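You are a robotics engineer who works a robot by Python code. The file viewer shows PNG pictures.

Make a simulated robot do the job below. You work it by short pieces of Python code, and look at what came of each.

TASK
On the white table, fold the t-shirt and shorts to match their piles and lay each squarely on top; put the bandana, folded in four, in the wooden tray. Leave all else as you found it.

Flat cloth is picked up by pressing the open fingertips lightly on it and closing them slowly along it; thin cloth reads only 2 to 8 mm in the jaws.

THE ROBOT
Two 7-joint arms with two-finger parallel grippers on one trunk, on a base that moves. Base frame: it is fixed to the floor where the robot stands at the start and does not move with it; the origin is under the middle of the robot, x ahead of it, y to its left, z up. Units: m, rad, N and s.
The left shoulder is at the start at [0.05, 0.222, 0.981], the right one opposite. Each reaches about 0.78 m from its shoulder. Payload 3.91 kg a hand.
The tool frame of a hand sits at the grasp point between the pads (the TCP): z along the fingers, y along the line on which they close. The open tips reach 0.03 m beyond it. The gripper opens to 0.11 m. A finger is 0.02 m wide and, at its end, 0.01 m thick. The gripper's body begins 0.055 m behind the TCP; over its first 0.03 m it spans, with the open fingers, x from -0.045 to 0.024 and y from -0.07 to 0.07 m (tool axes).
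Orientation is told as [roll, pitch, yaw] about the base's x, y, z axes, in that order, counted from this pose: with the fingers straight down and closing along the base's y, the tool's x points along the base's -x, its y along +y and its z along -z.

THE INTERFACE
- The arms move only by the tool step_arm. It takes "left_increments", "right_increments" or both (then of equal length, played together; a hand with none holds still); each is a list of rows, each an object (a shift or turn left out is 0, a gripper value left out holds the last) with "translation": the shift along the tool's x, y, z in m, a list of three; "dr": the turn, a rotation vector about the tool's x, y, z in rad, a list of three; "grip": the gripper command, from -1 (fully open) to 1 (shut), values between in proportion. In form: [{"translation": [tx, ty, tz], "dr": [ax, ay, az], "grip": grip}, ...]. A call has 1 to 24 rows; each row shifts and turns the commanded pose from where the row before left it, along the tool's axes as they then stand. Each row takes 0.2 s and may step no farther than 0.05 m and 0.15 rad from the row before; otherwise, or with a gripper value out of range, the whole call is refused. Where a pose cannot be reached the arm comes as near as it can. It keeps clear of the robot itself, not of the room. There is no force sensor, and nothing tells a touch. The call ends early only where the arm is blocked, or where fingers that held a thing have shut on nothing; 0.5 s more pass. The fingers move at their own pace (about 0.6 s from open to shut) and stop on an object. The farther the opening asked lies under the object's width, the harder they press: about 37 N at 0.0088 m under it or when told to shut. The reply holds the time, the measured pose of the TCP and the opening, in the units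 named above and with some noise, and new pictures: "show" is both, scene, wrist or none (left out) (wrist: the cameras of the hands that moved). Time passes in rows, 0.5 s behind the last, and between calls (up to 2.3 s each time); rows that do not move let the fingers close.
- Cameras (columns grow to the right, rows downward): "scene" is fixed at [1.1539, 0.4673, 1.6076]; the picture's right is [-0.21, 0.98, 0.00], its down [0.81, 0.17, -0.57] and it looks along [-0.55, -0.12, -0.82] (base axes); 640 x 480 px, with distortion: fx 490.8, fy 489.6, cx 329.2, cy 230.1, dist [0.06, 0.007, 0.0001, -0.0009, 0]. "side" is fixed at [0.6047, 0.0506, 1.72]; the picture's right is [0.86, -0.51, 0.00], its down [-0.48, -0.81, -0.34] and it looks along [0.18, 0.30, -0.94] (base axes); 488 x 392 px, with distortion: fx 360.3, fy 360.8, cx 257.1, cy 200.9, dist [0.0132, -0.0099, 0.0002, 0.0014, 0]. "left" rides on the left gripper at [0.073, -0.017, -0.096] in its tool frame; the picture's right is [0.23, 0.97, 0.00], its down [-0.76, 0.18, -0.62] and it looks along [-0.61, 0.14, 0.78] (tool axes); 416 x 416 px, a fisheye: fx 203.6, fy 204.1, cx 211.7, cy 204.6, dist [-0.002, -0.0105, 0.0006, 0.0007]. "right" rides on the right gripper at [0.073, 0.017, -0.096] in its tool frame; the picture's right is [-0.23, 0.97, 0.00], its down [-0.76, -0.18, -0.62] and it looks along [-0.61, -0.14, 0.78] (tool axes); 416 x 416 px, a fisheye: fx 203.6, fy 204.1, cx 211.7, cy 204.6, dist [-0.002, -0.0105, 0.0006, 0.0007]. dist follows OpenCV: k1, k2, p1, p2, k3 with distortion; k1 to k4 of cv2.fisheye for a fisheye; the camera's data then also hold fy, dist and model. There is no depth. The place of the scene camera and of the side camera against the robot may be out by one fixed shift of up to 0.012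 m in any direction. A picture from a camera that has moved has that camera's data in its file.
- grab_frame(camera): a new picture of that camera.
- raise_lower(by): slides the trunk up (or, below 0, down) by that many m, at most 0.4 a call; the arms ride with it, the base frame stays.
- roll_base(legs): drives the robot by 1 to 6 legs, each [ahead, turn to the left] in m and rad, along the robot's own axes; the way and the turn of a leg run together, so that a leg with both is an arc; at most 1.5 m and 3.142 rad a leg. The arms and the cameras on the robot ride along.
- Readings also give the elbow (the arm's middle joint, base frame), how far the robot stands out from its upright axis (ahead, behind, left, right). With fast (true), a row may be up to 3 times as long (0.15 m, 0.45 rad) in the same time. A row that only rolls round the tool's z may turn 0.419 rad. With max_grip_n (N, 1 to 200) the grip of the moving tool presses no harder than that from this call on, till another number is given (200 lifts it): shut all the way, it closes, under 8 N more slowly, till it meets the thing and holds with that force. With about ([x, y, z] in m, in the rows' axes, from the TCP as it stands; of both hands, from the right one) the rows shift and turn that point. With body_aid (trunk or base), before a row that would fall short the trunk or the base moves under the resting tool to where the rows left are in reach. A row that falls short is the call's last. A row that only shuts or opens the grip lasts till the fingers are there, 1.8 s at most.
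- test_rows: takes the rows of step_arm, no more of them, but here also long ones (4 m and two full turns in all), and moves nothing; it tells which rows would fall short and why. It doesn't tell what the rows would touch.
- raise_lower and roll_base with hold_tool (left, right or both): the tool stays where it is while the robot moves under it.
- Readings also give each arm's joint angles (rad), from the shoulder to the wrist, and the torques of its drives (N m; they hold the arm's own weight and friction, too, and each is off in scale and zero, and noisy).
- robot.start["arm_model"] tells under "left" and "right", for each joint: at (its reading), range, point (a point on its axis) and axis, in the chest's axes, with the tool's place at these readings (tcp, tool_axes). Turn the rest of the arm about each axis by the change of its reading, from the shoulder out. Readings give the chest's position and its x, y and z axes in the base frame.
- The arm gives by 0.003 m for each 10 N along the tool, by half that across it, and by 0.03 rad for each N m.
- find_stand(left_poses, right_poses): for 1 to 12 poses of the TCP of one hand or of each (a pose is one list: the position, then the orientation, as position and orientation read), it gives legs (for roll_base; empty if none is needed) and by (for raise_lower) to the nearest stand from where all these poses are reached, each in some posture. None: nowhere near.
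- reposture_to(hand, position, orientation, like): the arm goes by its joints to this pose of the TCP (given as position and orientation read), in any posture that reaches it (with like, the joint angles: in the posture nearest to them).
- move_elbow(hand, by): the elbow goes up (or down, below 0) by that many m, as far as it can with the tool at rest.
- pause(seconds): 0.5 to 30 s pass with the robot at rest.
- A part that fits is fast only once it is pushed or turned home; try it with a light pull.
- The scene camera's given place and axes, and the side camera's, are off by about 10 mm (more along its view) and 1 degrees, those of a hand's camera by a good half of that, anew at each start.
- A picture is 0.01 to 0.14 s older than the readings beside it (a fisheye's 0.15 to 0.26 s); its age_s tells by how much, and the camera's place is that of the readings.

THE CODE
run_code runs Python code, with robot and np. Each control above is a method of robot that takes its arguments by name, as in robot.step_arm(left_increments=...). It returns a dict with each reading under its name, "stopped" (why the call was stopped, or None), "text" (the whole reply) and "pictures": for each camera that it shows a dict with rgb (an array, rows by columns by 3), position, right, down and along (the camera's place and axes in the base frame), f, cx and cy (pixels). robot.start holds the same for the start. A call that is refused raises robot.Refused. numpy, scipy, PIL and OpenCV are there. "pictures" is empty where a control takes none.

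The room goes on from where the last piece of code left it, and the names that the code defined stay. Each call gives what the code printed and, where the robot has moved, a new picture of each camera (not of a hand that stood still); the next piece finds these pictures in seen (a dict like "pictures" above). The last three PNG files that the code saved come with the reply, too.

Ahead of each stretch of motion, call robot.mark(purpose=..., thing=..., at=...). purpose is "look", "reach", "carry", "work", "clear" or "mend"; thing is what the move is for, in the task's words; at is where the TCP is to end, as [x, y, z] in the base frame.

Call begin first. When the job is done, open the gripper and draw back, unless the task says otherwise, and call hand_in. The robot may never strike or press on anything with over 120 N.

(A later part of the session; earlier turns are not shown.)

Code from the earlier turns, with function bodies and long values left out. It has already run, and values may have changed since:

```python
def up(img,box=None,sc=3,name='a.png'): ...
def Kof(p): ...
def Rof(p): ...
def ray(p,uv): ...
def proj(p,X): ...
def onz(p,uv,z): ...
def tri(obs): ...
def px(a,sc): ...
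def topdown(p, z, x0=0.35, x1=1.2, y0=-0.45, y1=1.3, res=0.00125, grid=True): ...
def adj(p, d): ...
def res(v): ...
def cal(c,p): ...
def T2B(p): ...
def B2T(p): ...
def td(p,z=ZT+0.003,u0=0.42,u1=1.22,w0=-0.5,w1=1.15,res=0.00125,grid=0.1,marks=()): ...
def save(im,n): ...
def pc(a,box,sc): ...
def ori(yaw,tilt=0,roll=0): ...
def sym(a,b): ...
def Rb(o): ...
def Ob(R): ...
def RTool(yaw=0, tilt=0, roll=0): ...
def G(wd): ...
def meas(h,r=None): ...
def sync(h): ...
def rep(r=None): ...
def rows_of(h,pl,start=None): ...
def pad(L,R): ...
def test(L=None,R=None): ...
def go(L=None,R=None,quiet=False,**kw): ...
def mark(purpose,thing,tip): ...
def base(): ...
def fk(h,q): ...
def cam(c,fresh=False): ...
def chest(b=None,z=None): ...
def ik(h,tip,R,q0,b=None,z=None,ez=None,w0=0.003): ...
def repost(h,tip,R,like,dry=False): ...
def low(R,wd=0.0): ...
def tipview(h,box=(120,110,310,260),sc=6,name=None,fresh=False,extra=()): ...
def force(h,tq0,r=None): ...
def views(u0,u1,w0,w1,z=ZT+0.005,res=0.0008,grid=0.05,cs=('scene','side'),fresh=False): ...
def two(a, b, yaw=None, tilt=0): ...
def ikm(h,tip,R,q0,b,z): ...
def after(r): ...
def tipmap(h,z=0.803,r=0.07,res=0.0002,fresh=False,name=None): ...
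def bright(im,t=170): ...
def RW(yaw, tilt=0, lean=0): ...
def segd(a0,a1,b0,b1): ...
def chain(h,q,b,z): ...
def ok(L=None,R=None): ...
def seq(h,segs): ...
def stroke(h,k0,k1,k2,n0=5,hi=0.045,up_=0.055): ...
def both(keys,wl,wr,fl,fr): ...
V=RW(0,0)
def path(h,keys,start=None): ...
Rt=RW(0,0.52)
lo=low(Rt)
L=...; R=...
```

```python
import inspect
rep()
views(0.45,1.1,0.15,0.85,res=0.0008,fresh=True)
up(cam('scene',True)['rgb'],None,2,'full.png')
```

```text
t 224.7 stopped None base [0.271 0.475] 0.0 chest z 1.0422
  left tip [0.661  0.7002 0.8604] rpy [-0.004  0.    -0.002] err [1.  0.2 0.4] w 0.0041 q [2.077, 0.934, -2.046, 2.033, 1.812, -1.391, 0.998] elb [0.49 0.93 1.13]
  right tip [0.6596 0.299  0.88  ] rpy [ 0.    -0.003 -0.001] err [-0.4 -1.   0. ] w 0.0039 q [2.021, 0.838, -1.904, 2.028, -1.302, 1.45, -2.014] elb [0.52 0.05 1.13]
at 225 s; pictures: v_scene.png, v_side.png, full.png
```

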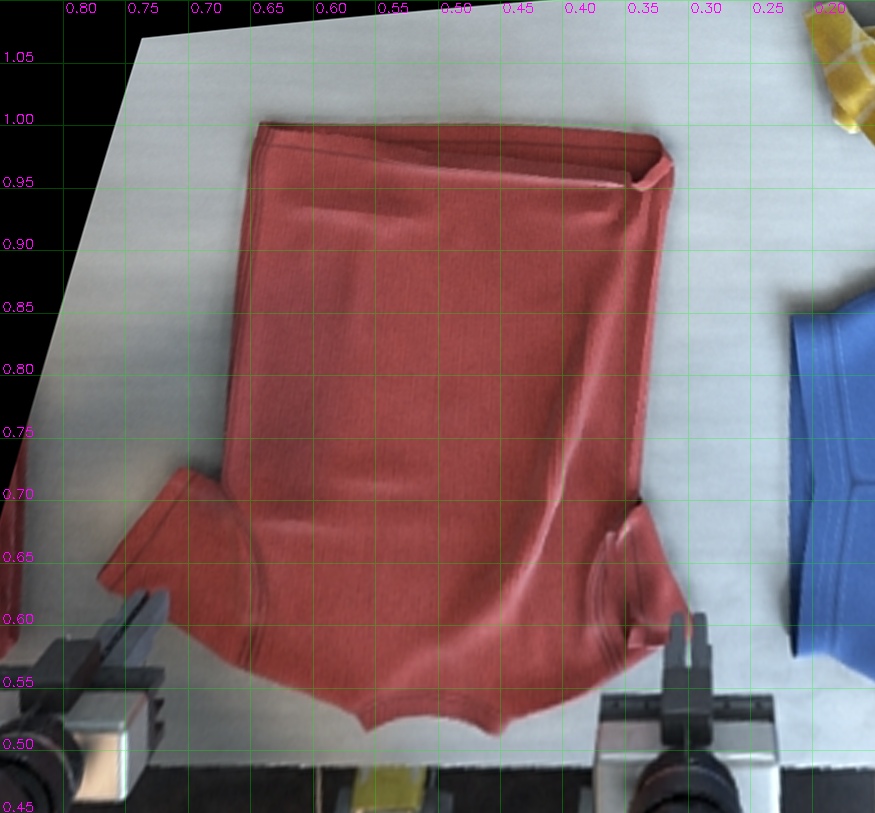

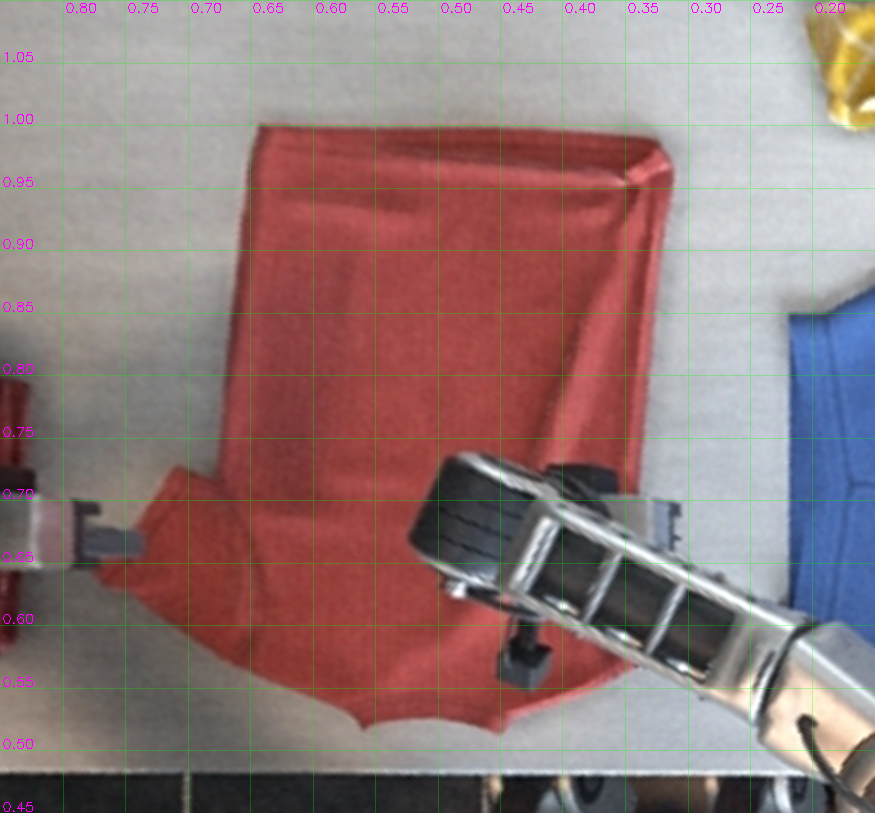

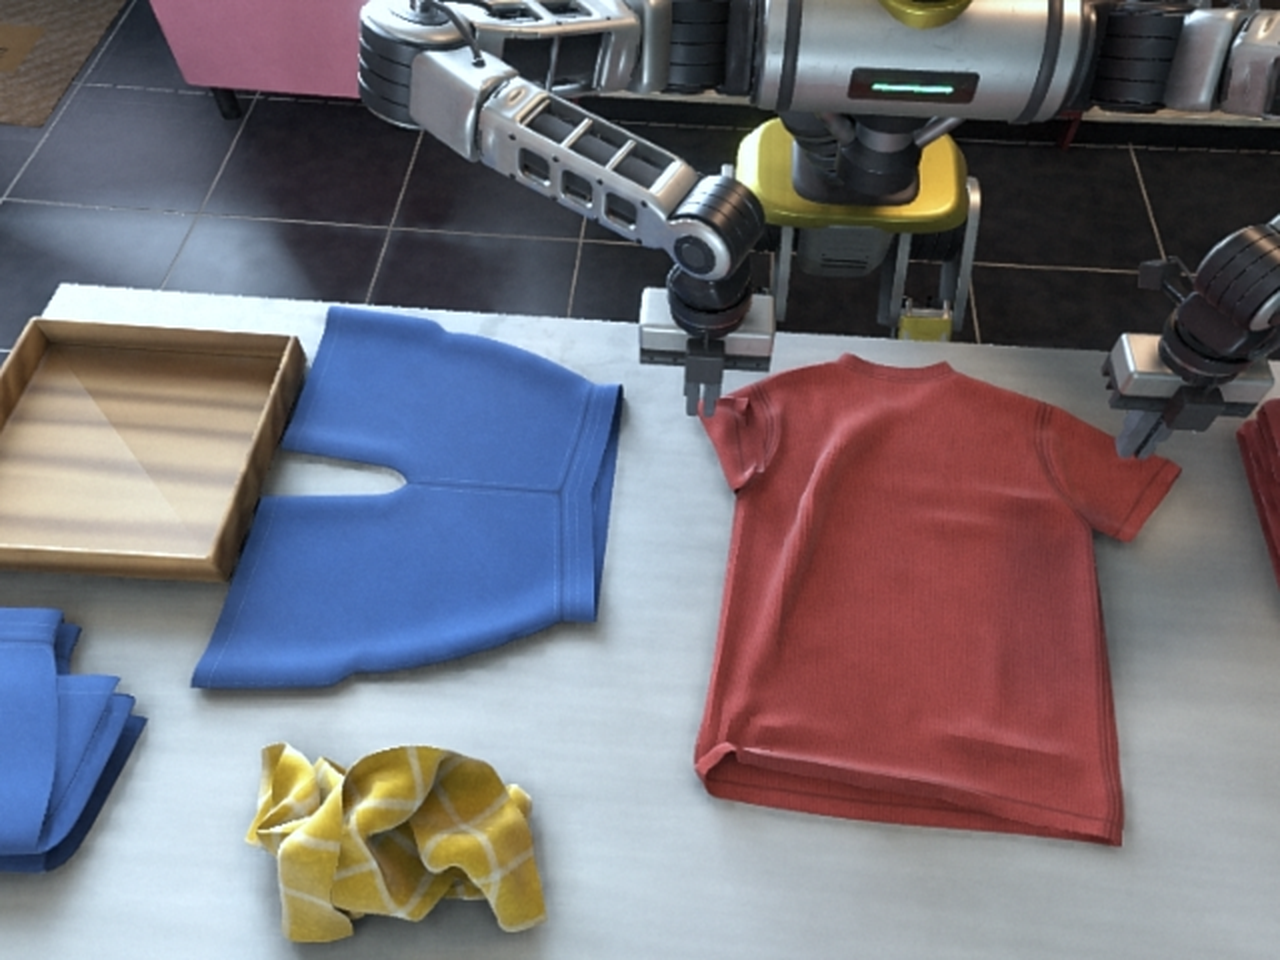

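```python
p=cam('right',True)
up(bright(p['rgb']),None,2.4,'r.png')
save(bright(td(p,z=0.806,u0=0.52,u1=0.78,w0=0.22,w1=0.48,res=0.0003,grid=0.02)),'rt.png')
p=cam('scene',True)
up(p['rgb'],(330,160,440,280),8,'s.png')
```

```text
at 225 s; pictures: r.png, rt.png, s.png
```

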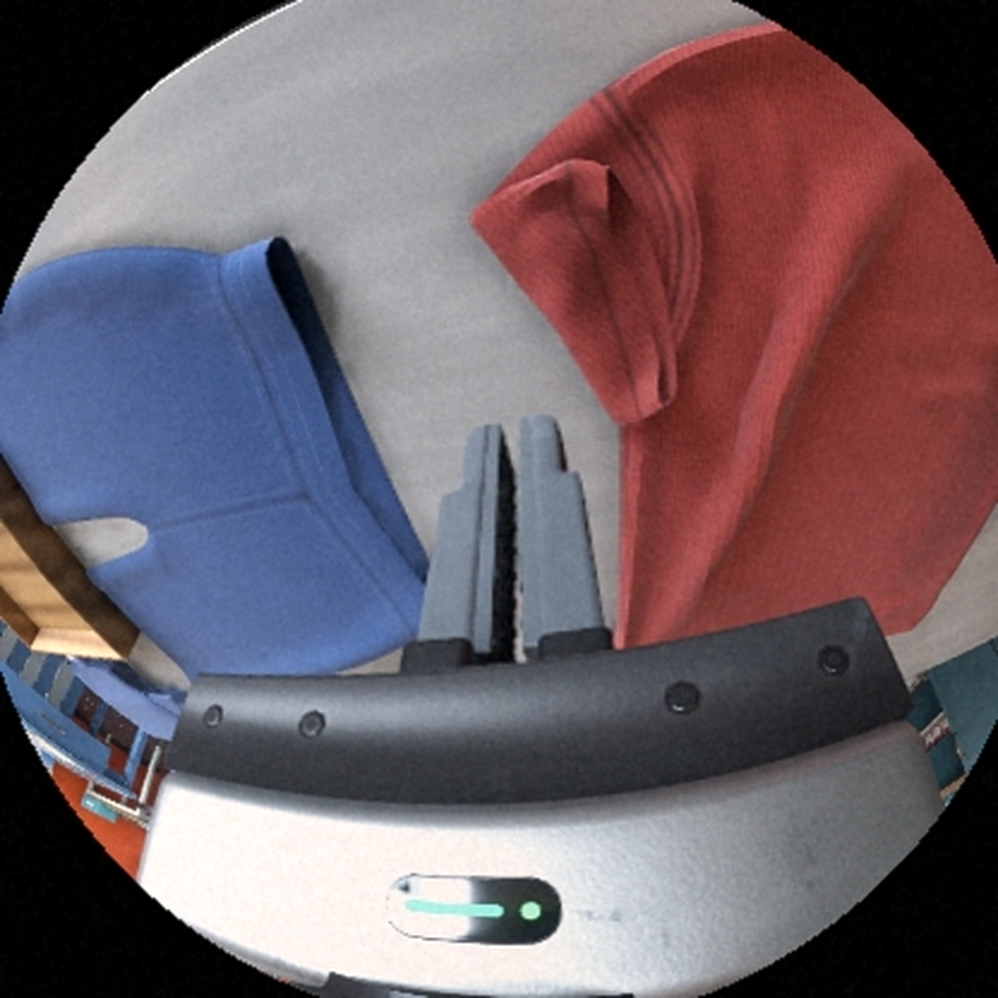

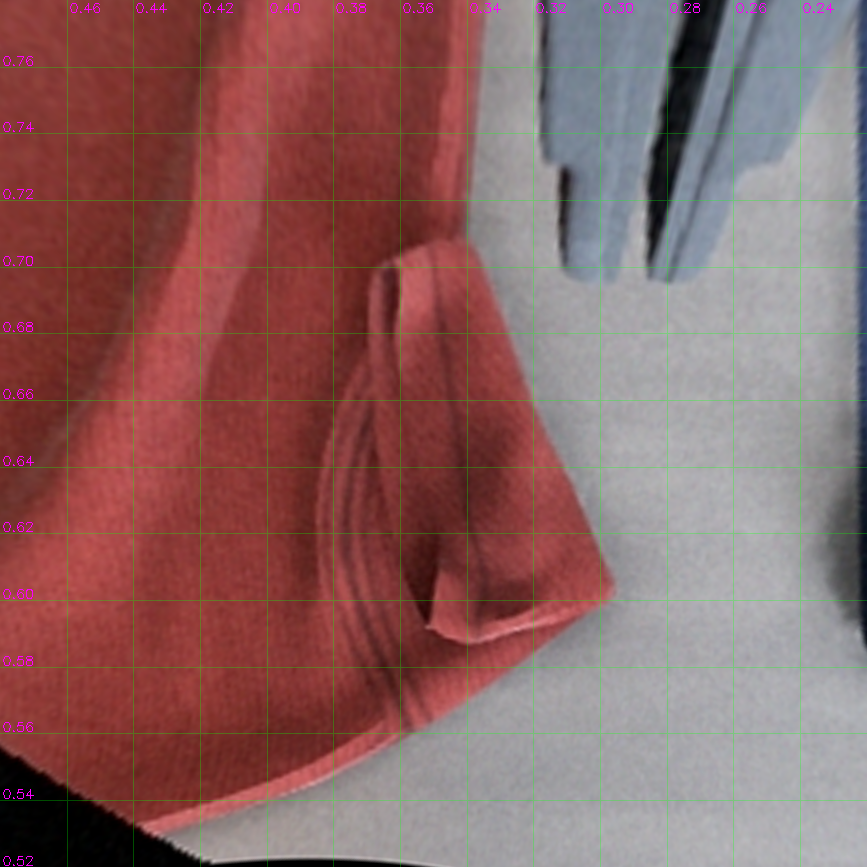

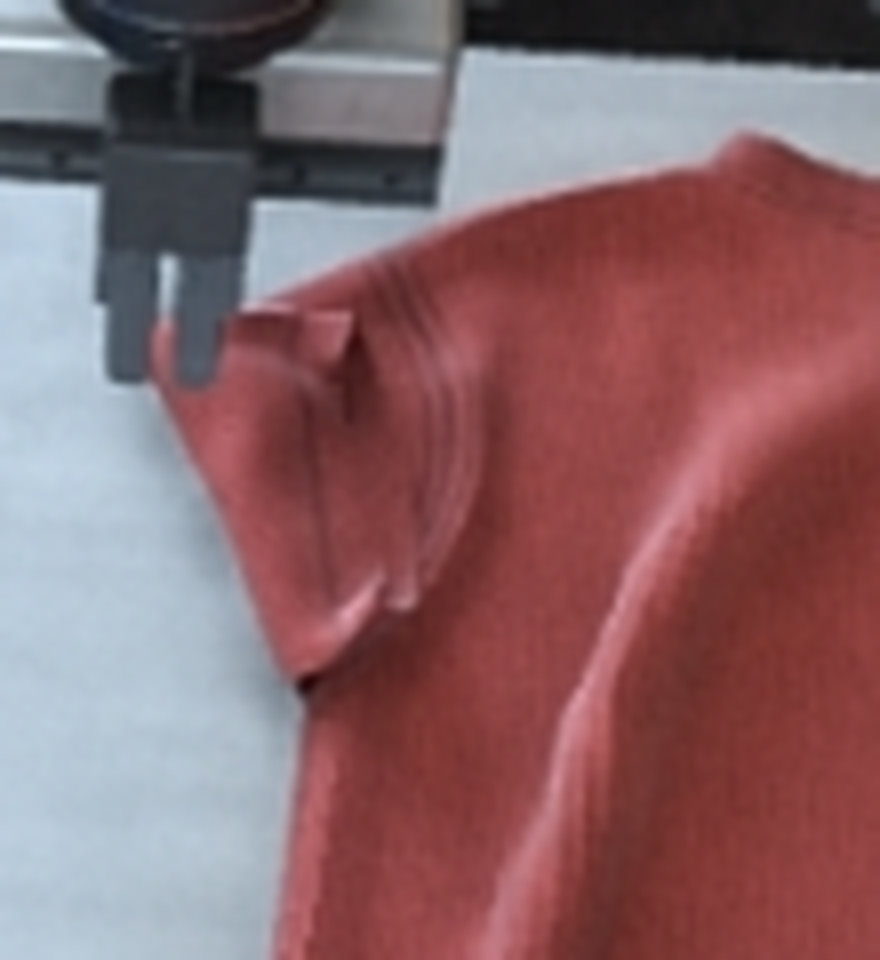

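```python
Rr=RW(0.35)
L=seq('left',[[(5,(0.655,0.675,0.815)),(7,(0.655,0.675,0.7995))]])
R=seq('right',[[(4,(0.632,0.393,0.835),Rr),(7,(0.632,0.395,0.8025))],[(1,None),(12,(0.668,0.295,0.8025)),(16,(0.676,0.268,0.802))],[(4,(0.690,0.268,0.86))]])
if ok(L,R):
    mark('mend','t-shirt',(0.676,0.268,0.802)); go(L,R)
    views(0.45,1.1,0.15,0.85,res=0.0008,fresh=True,cs=('scene',))
    up(bright(cam('right',True)['rgb']),None,2,'r.png')
```

```text
left max step 0.012 0.0 rows 27
right max step 0.034 0.088 rows 27
every row is in reach
t 231.1 stopped None base [0.271 0.475] 0.0 chest z 1.0435
  left tip [0.6557 0.6737 0.8021] rpy [-0.004  0.    -0.004] err [ 0.7 -1.3  2.6] w 0.0039 q [1.934, 0.852, -2.082, 2.056, 1.679, -1.253, 1.119] elb [0.52 0.91 1.11]
  right tip [0.6897 0.2671 0.8603] rpy [ 0.002 -0.002  0.348] err [-0.3 -0.9  0.3] w 0.0039 q [1.962, 0.88, -1.936, 1.92, -1.358, 1.433, -2.506] elb [0.52 0.04 1.12]
at 231 s; pictures: scene, right, left, side, v_scene.png, r.png
```

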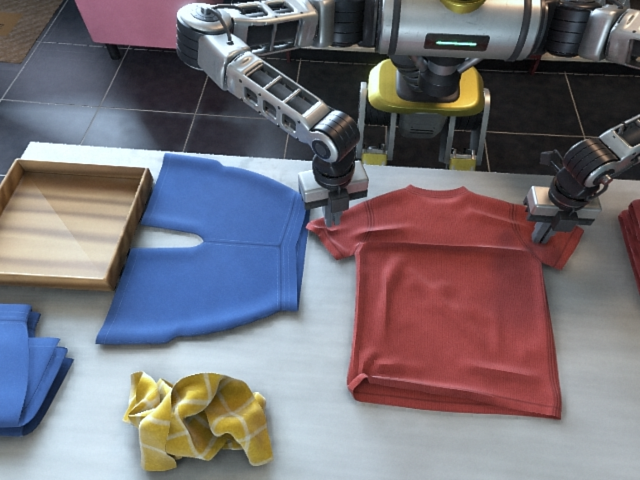

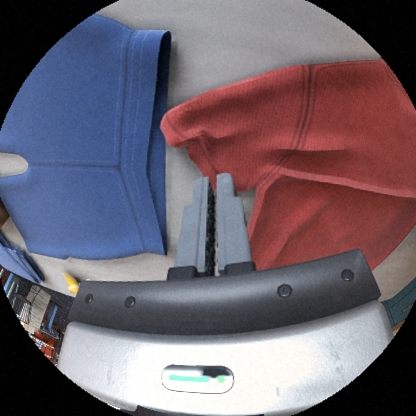

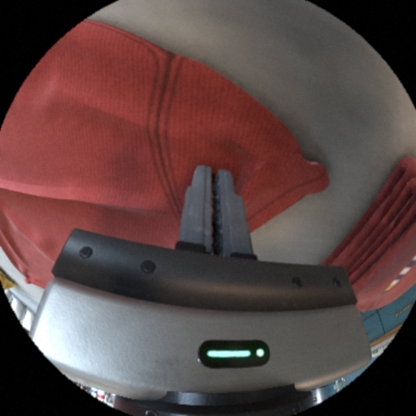

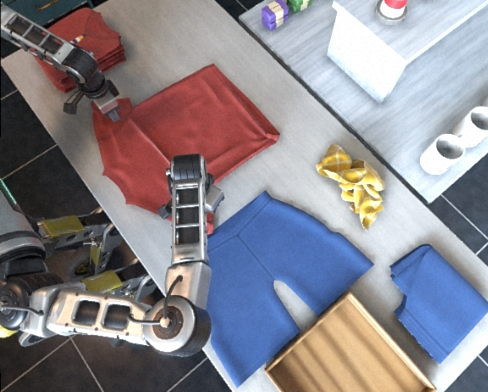

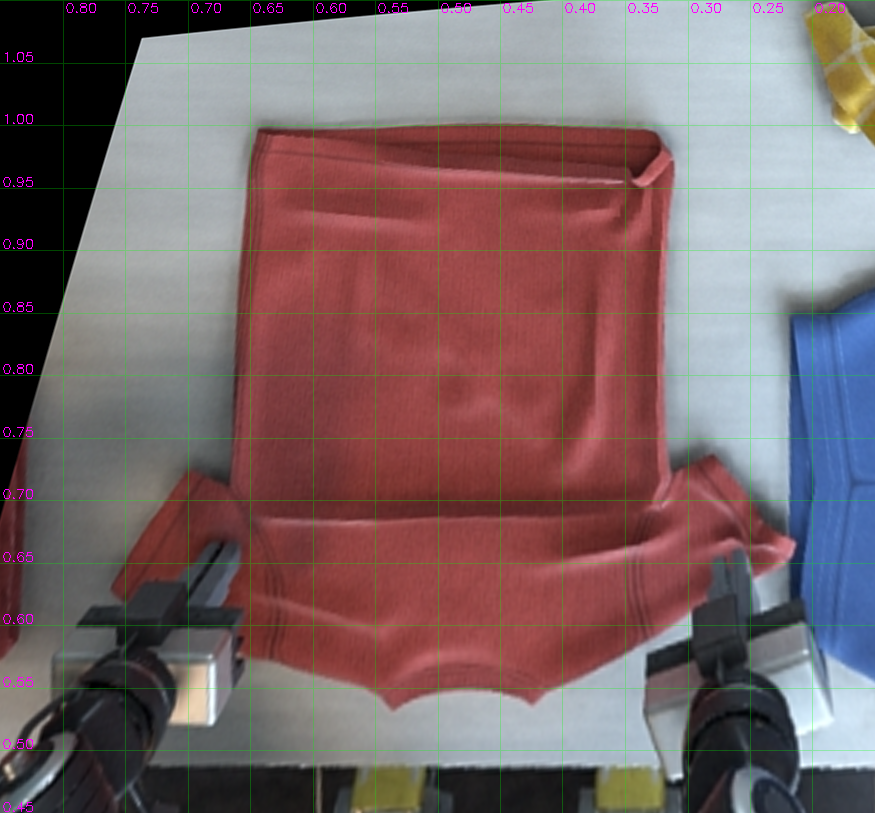

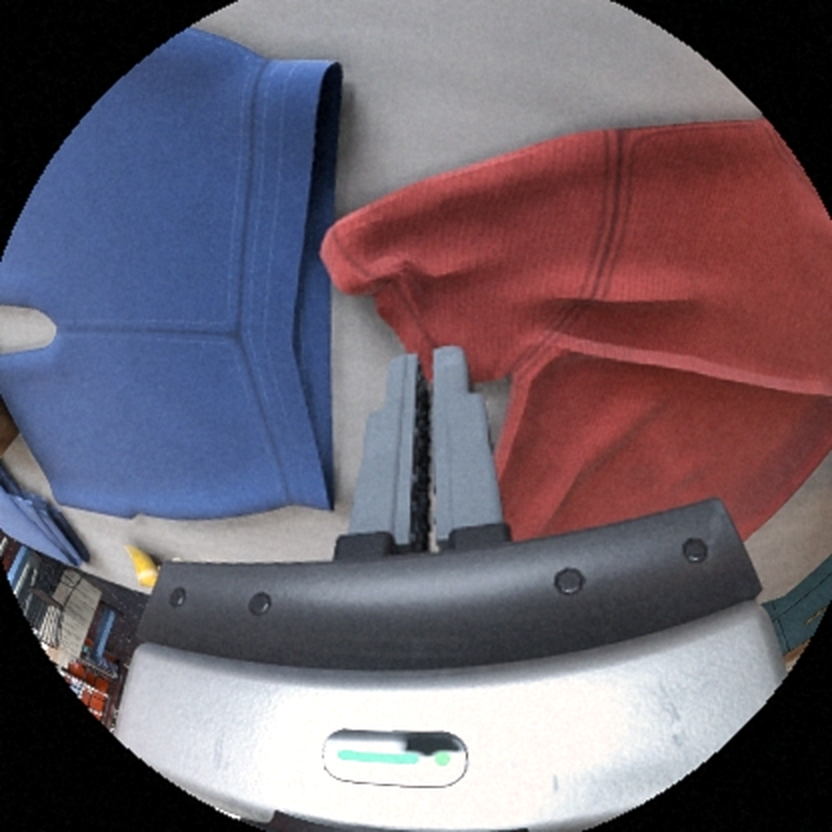

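```python
R_=RW(0)
L=seq('left',[[(2,(0.650,0.668,0.828)),(5,(0.602,0.612,0.825)),(7,(0.598,0.608,0.7998))],[(1,None),(9,(0.548,0.611,0.7998))],[(1,None)]])
R=seq('right',[[(5,(0.610,0.360,0.825),R_),(7,(0.607,0.365,0.7998))],[(1,None),(9,(0.551,0.366,0.7998))],[(1,None)]])
if ok(L,R):
    mark('mend','t-shirt',(0.551,0.366,0.80)); go(L,R)
    views(0.42,1.1,0.15,0.85,res=0.0008,fresh=True)
```

```text
left max step 0.033 0.0 rows 17
right max step 0.031 0.07 rows 17
every row is in reach
t 234.7 stopped None base [0.271 0.475] 0.0 chest z 1.0422
  left tip [0.5497 0.6105 0.8021] rpy [-0.003 -0.003 -0.004] err [ 1.7 -0.5  2.3] w 0.0041 q [1.972, 0.705, -2.065, 2.416, 1.606, -1.194, 1.621] elb [0.54 0.88 1.13]
  right tip [0.5522 0.3659 0.8024] rpy [ 0.002 -0.007 -0.002] err [ 1.2 -0.1  2.6] w 0.0039 q [1.913, 0.641, -1.993, 2.384, -1.538, 1.229, -1.456] elb [0.56 0.09 1.12]
at 235 s; pictures: scene, right, left, side, v_scene.png, v_side.png
```

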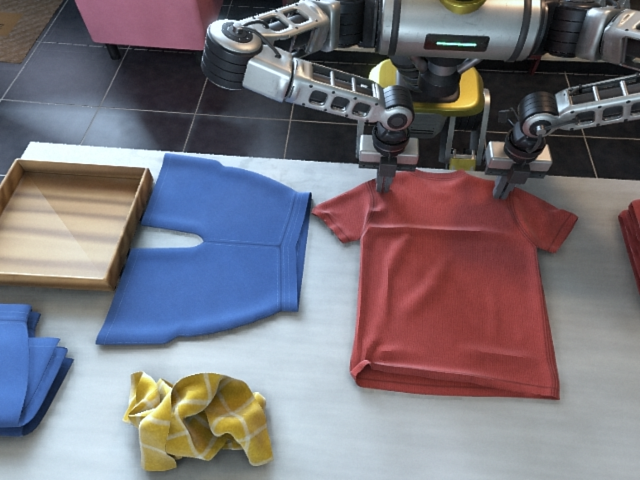

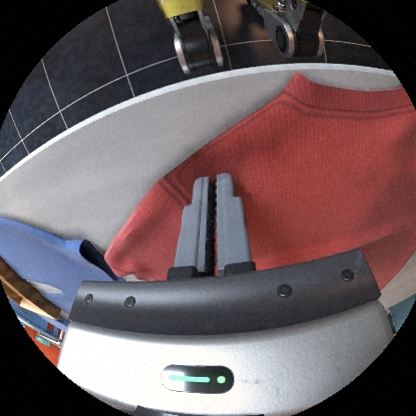

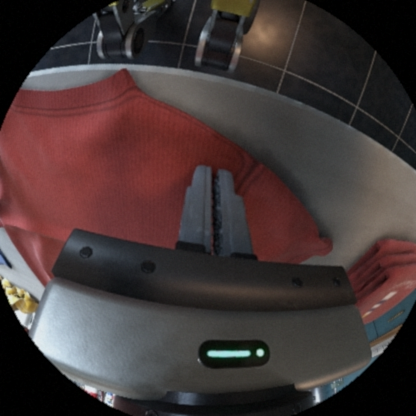

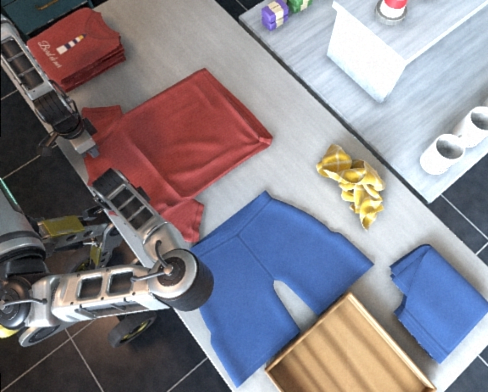

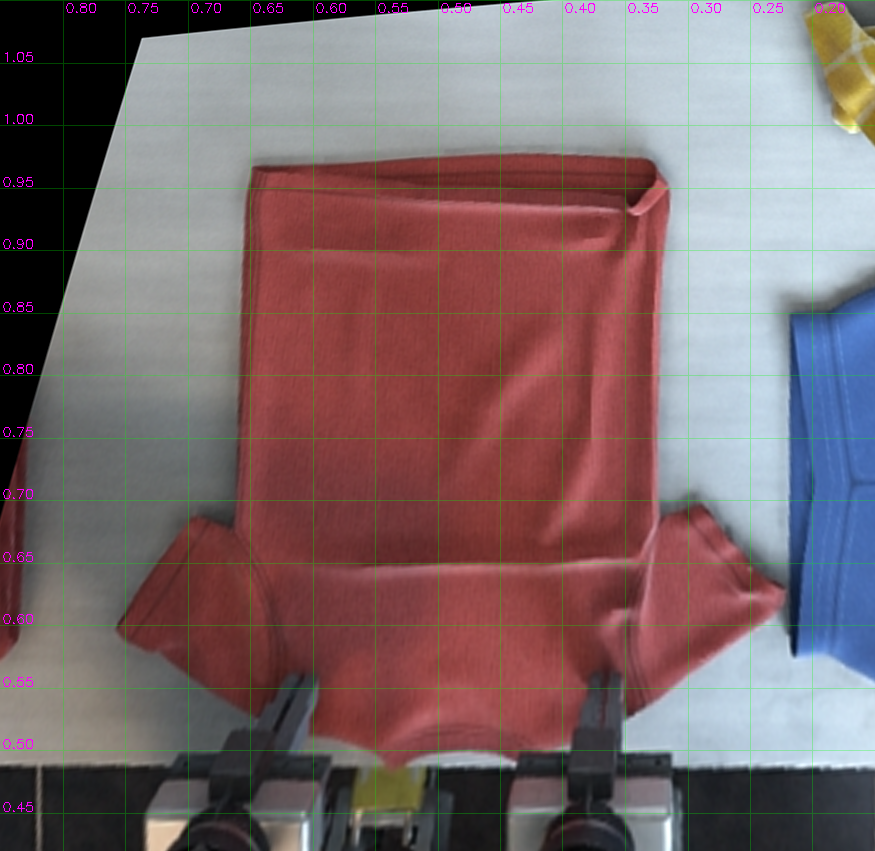

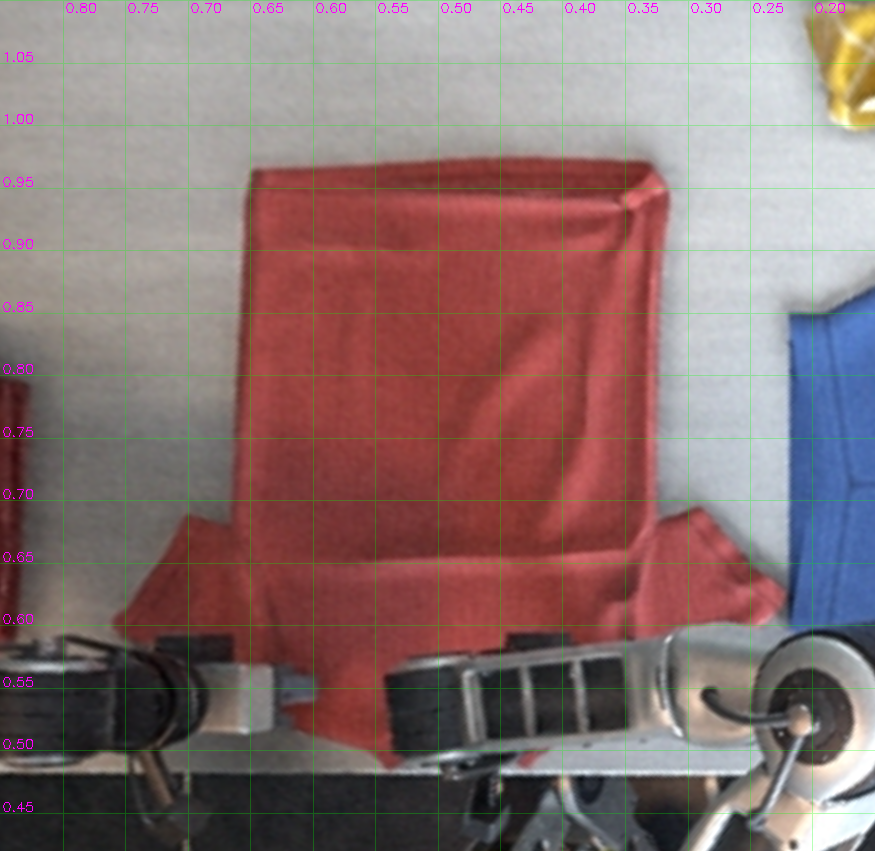

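```python
Rr=RW(0,0.6); lo=low(Rr)
L=seq('left',[[(2,(0.552,0.60,0.83)),(7,(0.565,0.47,0.828)),(10,(0.565,0.465,0.7993))]])
R=seq('right',[[(2,(0.565,0.362,0.835)),(9,(0.85,0.415,0.84),Rr),(12,(0.872,0.415,0.8005+lo))],[(1,None),(6,(0.915,0.40,0.8005+lo)),(13,(0.962,0.335,0.801+lo))],[(4,(0.95,0.33,0.86))]])
if ok(L,R):
    mark('mend','t-shirt',(0.962,0.335,0.806)); go(L,R)
    views(0.42,1.1,0.15,0.85,res=0.0008,fresh=True)
```

```text
too fast right [(0.022, 0.0), (0.017, 0.0), (0.02, 0.086), (0.039, 0.086), (0.05, 0.086), (0.054, 0.086), (0.05, 0.086), (0.039, 0.086), (0.021, 0.086), (0.012, 0.0), (0.016, 0.0), (0.013, 0.0), (0.0, 0.0), (0.003, 0.0), (0.009, 0.0), (0.011, 0.0), (0.012, 0.0), (0.01, 0.0), (0.01, 0.0), (0.012, 0.0), (0.013, 0.0), (0.013, 0.0), (0.013, 0.0), (0.012, 0.0), (0.009, 0.0), (0.014, 0.0), (0.014, 0.0), (0.014, 0.0), (0.014, 0.0)]
at 235 s; pictures: none, as the robot has not moved
```

```python
R=seq('right',[[(2,(0.565,0.362,0.835)),(10,(0.85,0.415,0.84),Rr),(13,(0.872,0.415,0.8005+lo))],[(1,None),(6,(0.915,0.40,0.8005+lo)),(13,(0.962,0.335,0.801+lo))],[(4,(0.95,0.33,0.86))]])
if ok(L,R):
    mark('mend','t-shirt',(0.962,0.335,0.806)); go(L,R)
    views(0.42,1.1,0.15,0.85,res=0.0008,fresh=True)
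```

```text
left max step 0.036 0.0 rows 30
right max step 0.046 0.075 rows 30
every row is in reach
t 241.6 stopped None base [0.271 0.475] 0.0 chest z 1.0431
  left tip [0.5663 0.4643 0.8022] rpy [-0.003 -0.002 -0.004] err [ 1.3 -0.7  2.9] w 0.0041 q [1.887, 0.161, -1.913, 2.042, 1.731, -1.175, 1.787] elb [0.6  0.73 1.13]
  right tip [0.9504 0.33   0.8609] rpy [-0.002 -0.602  0.001] err [0.4 0.  0.9] w 0.0039 q [1.792, 0.396, -1.983, 1.183, -1.731, 0.935, -2.224] elb [0.6  0.16 1.1 ]
at 242 s; pictures: scene, right, left, side, v_scene.png, v_side.png
```

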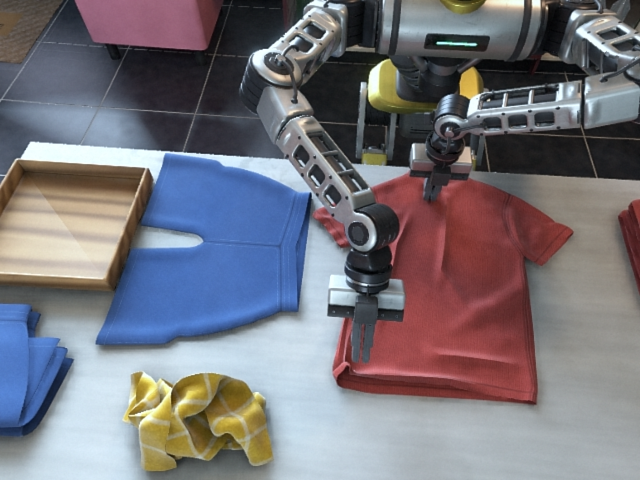

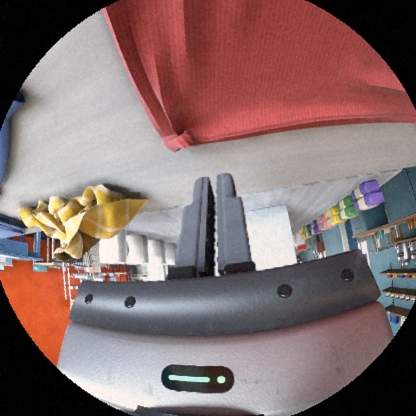

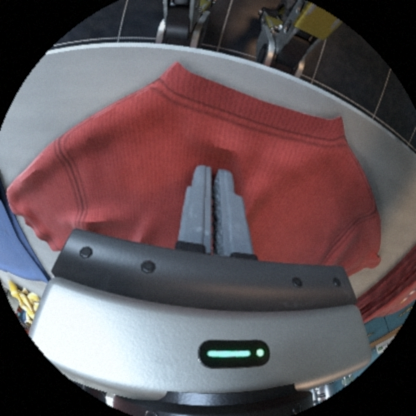

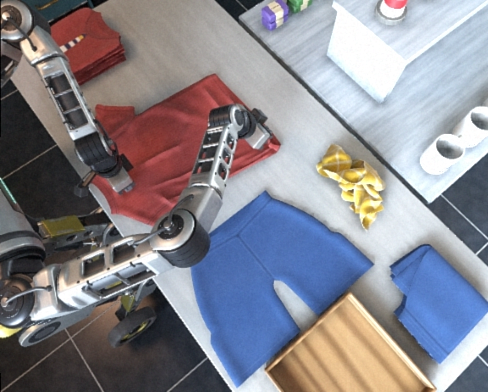

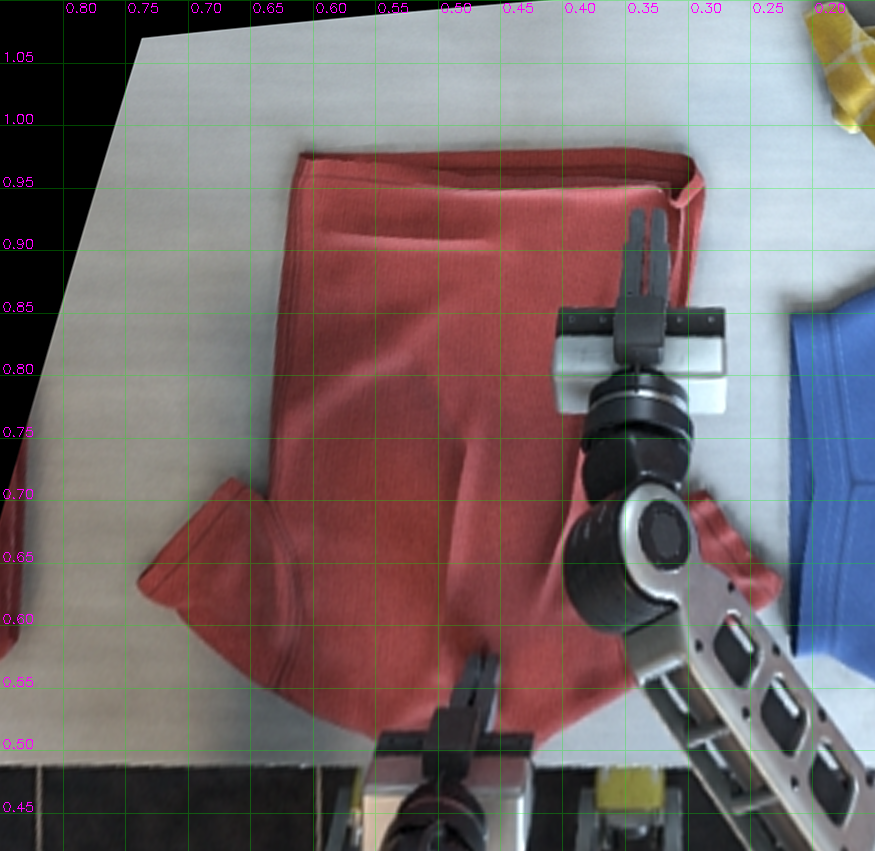

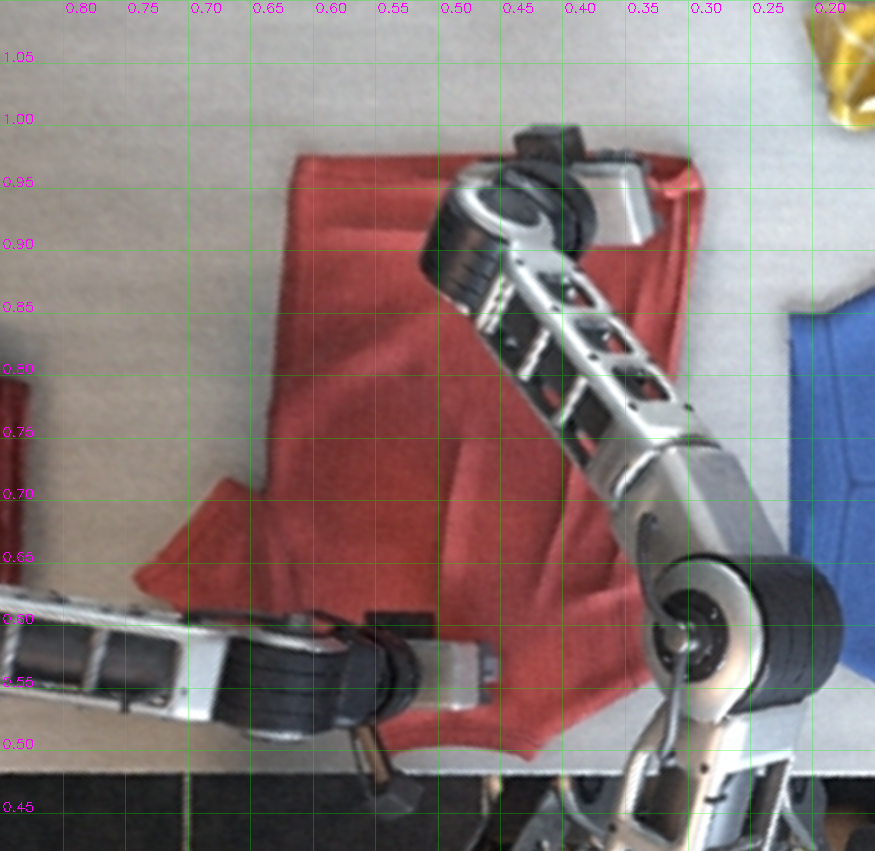

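```python
p=cam('right',True)
up(bright(p['rgb']),(80,0,416,220),3.5,'r.png')
p=cam('scene',True)
up(p['rgb'],(300,160,600,420),4,'s.png')
up(bright(cam('left',True)['rgb']),None,2.2,'l.png')
```

```text
at 242 s; pictures: r.png, s.png, l.png
```

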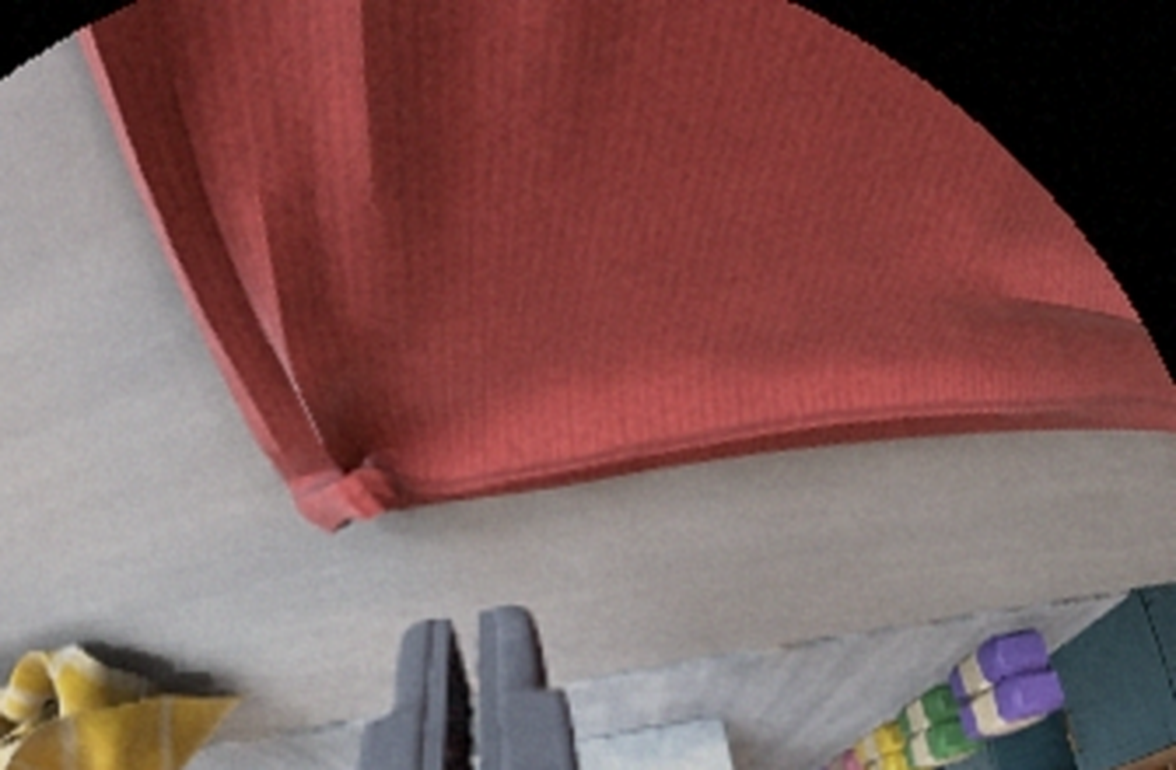

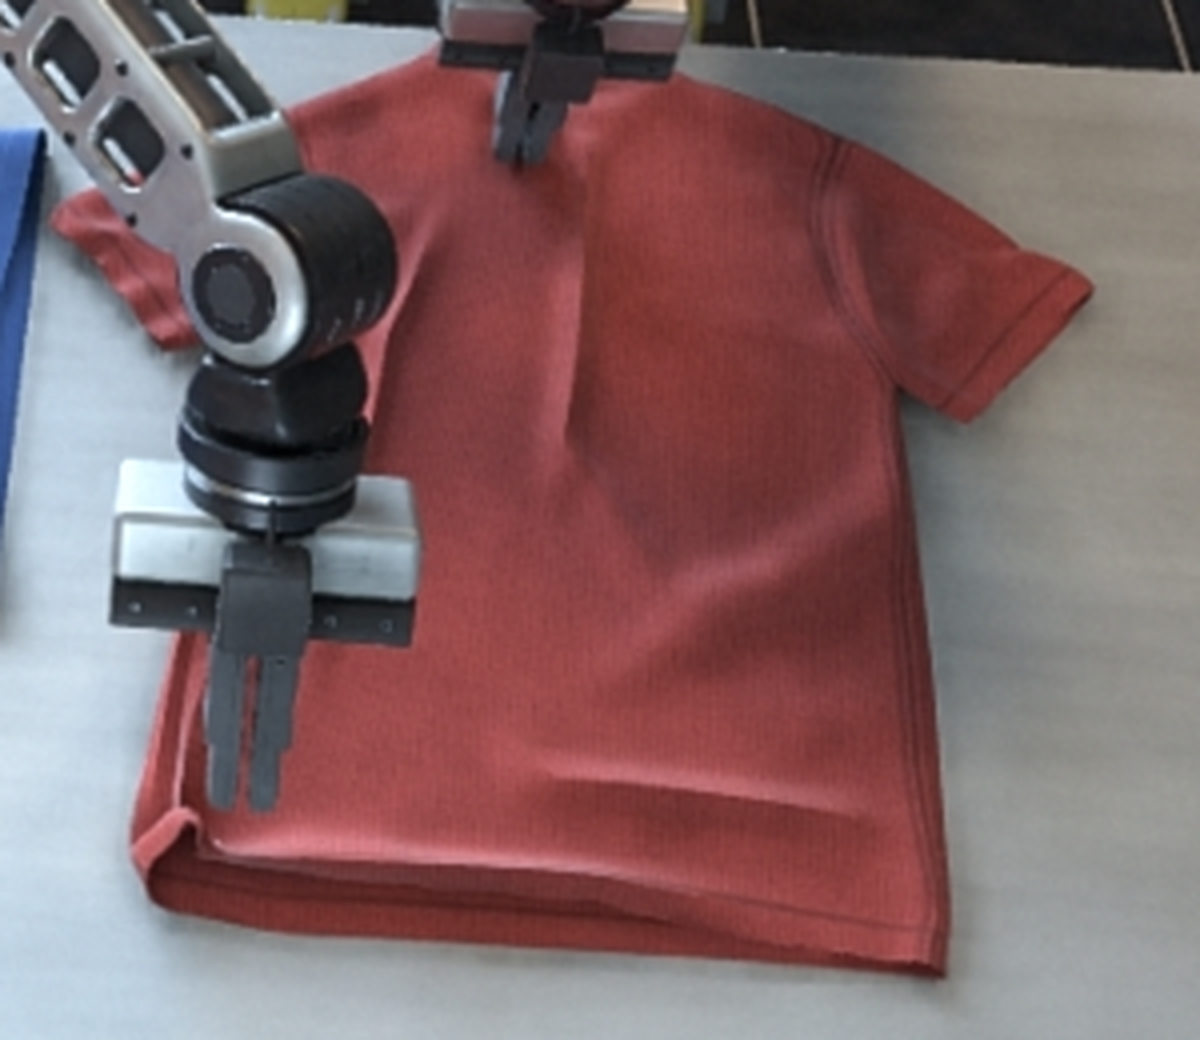

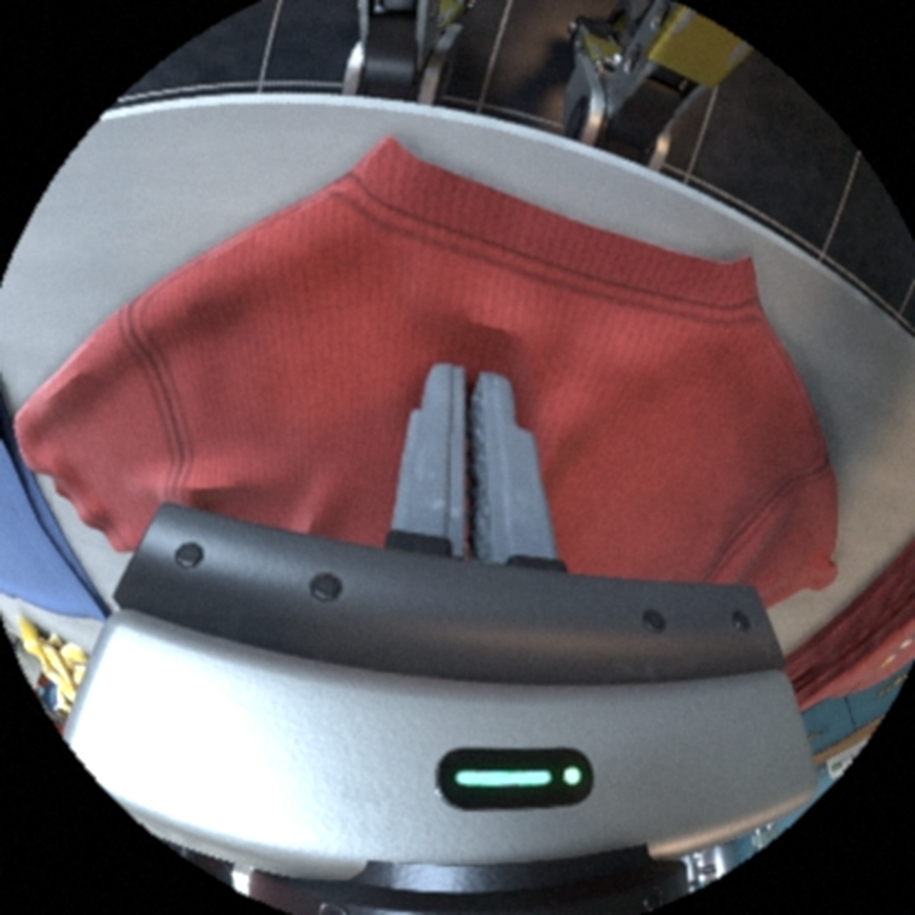

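```python
save(bright(td(cam('left',True),z=0.802,u0=0.46,u1=0.72,w0=0.2,w1=0.78,res=0.0005,grid=0.02)),'l.png')
save(bright(td(cam('scene',True),z=0.803,u0=0.46,u1=1.02,w0=0.2,w1=0.78,res=0.0005,grid=0.02)),'s.png')
save(bright(td(cam('right',True),z=0.803,u0=0.80,u1=1.02,w0=0.24,w1=0.66,res=0.0004,grid=0.02)),'r.png')
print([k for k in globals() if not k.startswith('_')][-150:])
```

```text
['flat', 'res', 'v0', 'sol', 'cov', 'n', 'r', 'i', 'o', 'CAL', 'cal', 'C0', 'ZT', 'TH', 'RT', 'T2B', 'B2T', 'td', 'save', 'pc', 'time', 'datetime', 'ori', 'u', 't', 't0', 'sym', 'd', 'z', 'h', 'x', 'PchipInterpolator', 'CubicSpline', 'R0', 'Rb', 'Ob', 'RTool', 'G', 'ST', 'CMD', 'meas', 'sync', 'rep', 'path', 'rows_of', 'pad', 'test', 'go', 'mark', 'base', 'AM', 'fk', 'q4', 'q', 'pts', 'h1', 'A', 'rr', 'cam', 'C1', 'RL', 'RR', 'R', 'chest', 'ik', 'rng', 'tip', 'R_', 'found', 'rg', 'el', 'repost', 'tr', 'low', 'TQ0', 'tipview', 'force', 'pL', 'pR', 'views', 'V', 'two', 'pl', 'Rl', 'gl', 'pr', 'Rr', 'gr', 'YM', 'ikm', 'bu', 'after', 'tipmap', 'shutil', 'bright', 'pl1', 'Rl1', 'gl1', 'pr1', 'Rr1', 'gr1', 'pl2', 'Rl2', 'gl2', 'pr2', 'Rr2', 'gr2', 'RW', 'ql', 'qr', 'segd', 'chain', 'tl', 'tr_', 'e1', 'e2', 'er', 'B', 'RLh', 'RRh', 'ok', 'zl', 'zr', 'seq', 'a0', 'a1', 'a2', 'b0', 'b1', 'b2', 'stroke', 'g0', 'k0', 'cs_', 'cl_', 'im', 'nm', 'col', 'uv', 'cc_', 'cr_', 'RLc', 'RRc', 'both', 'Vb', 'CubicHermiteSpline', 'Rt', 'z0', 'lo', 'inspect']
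at 242 s; pictures: l.png, s.png, r.png
```

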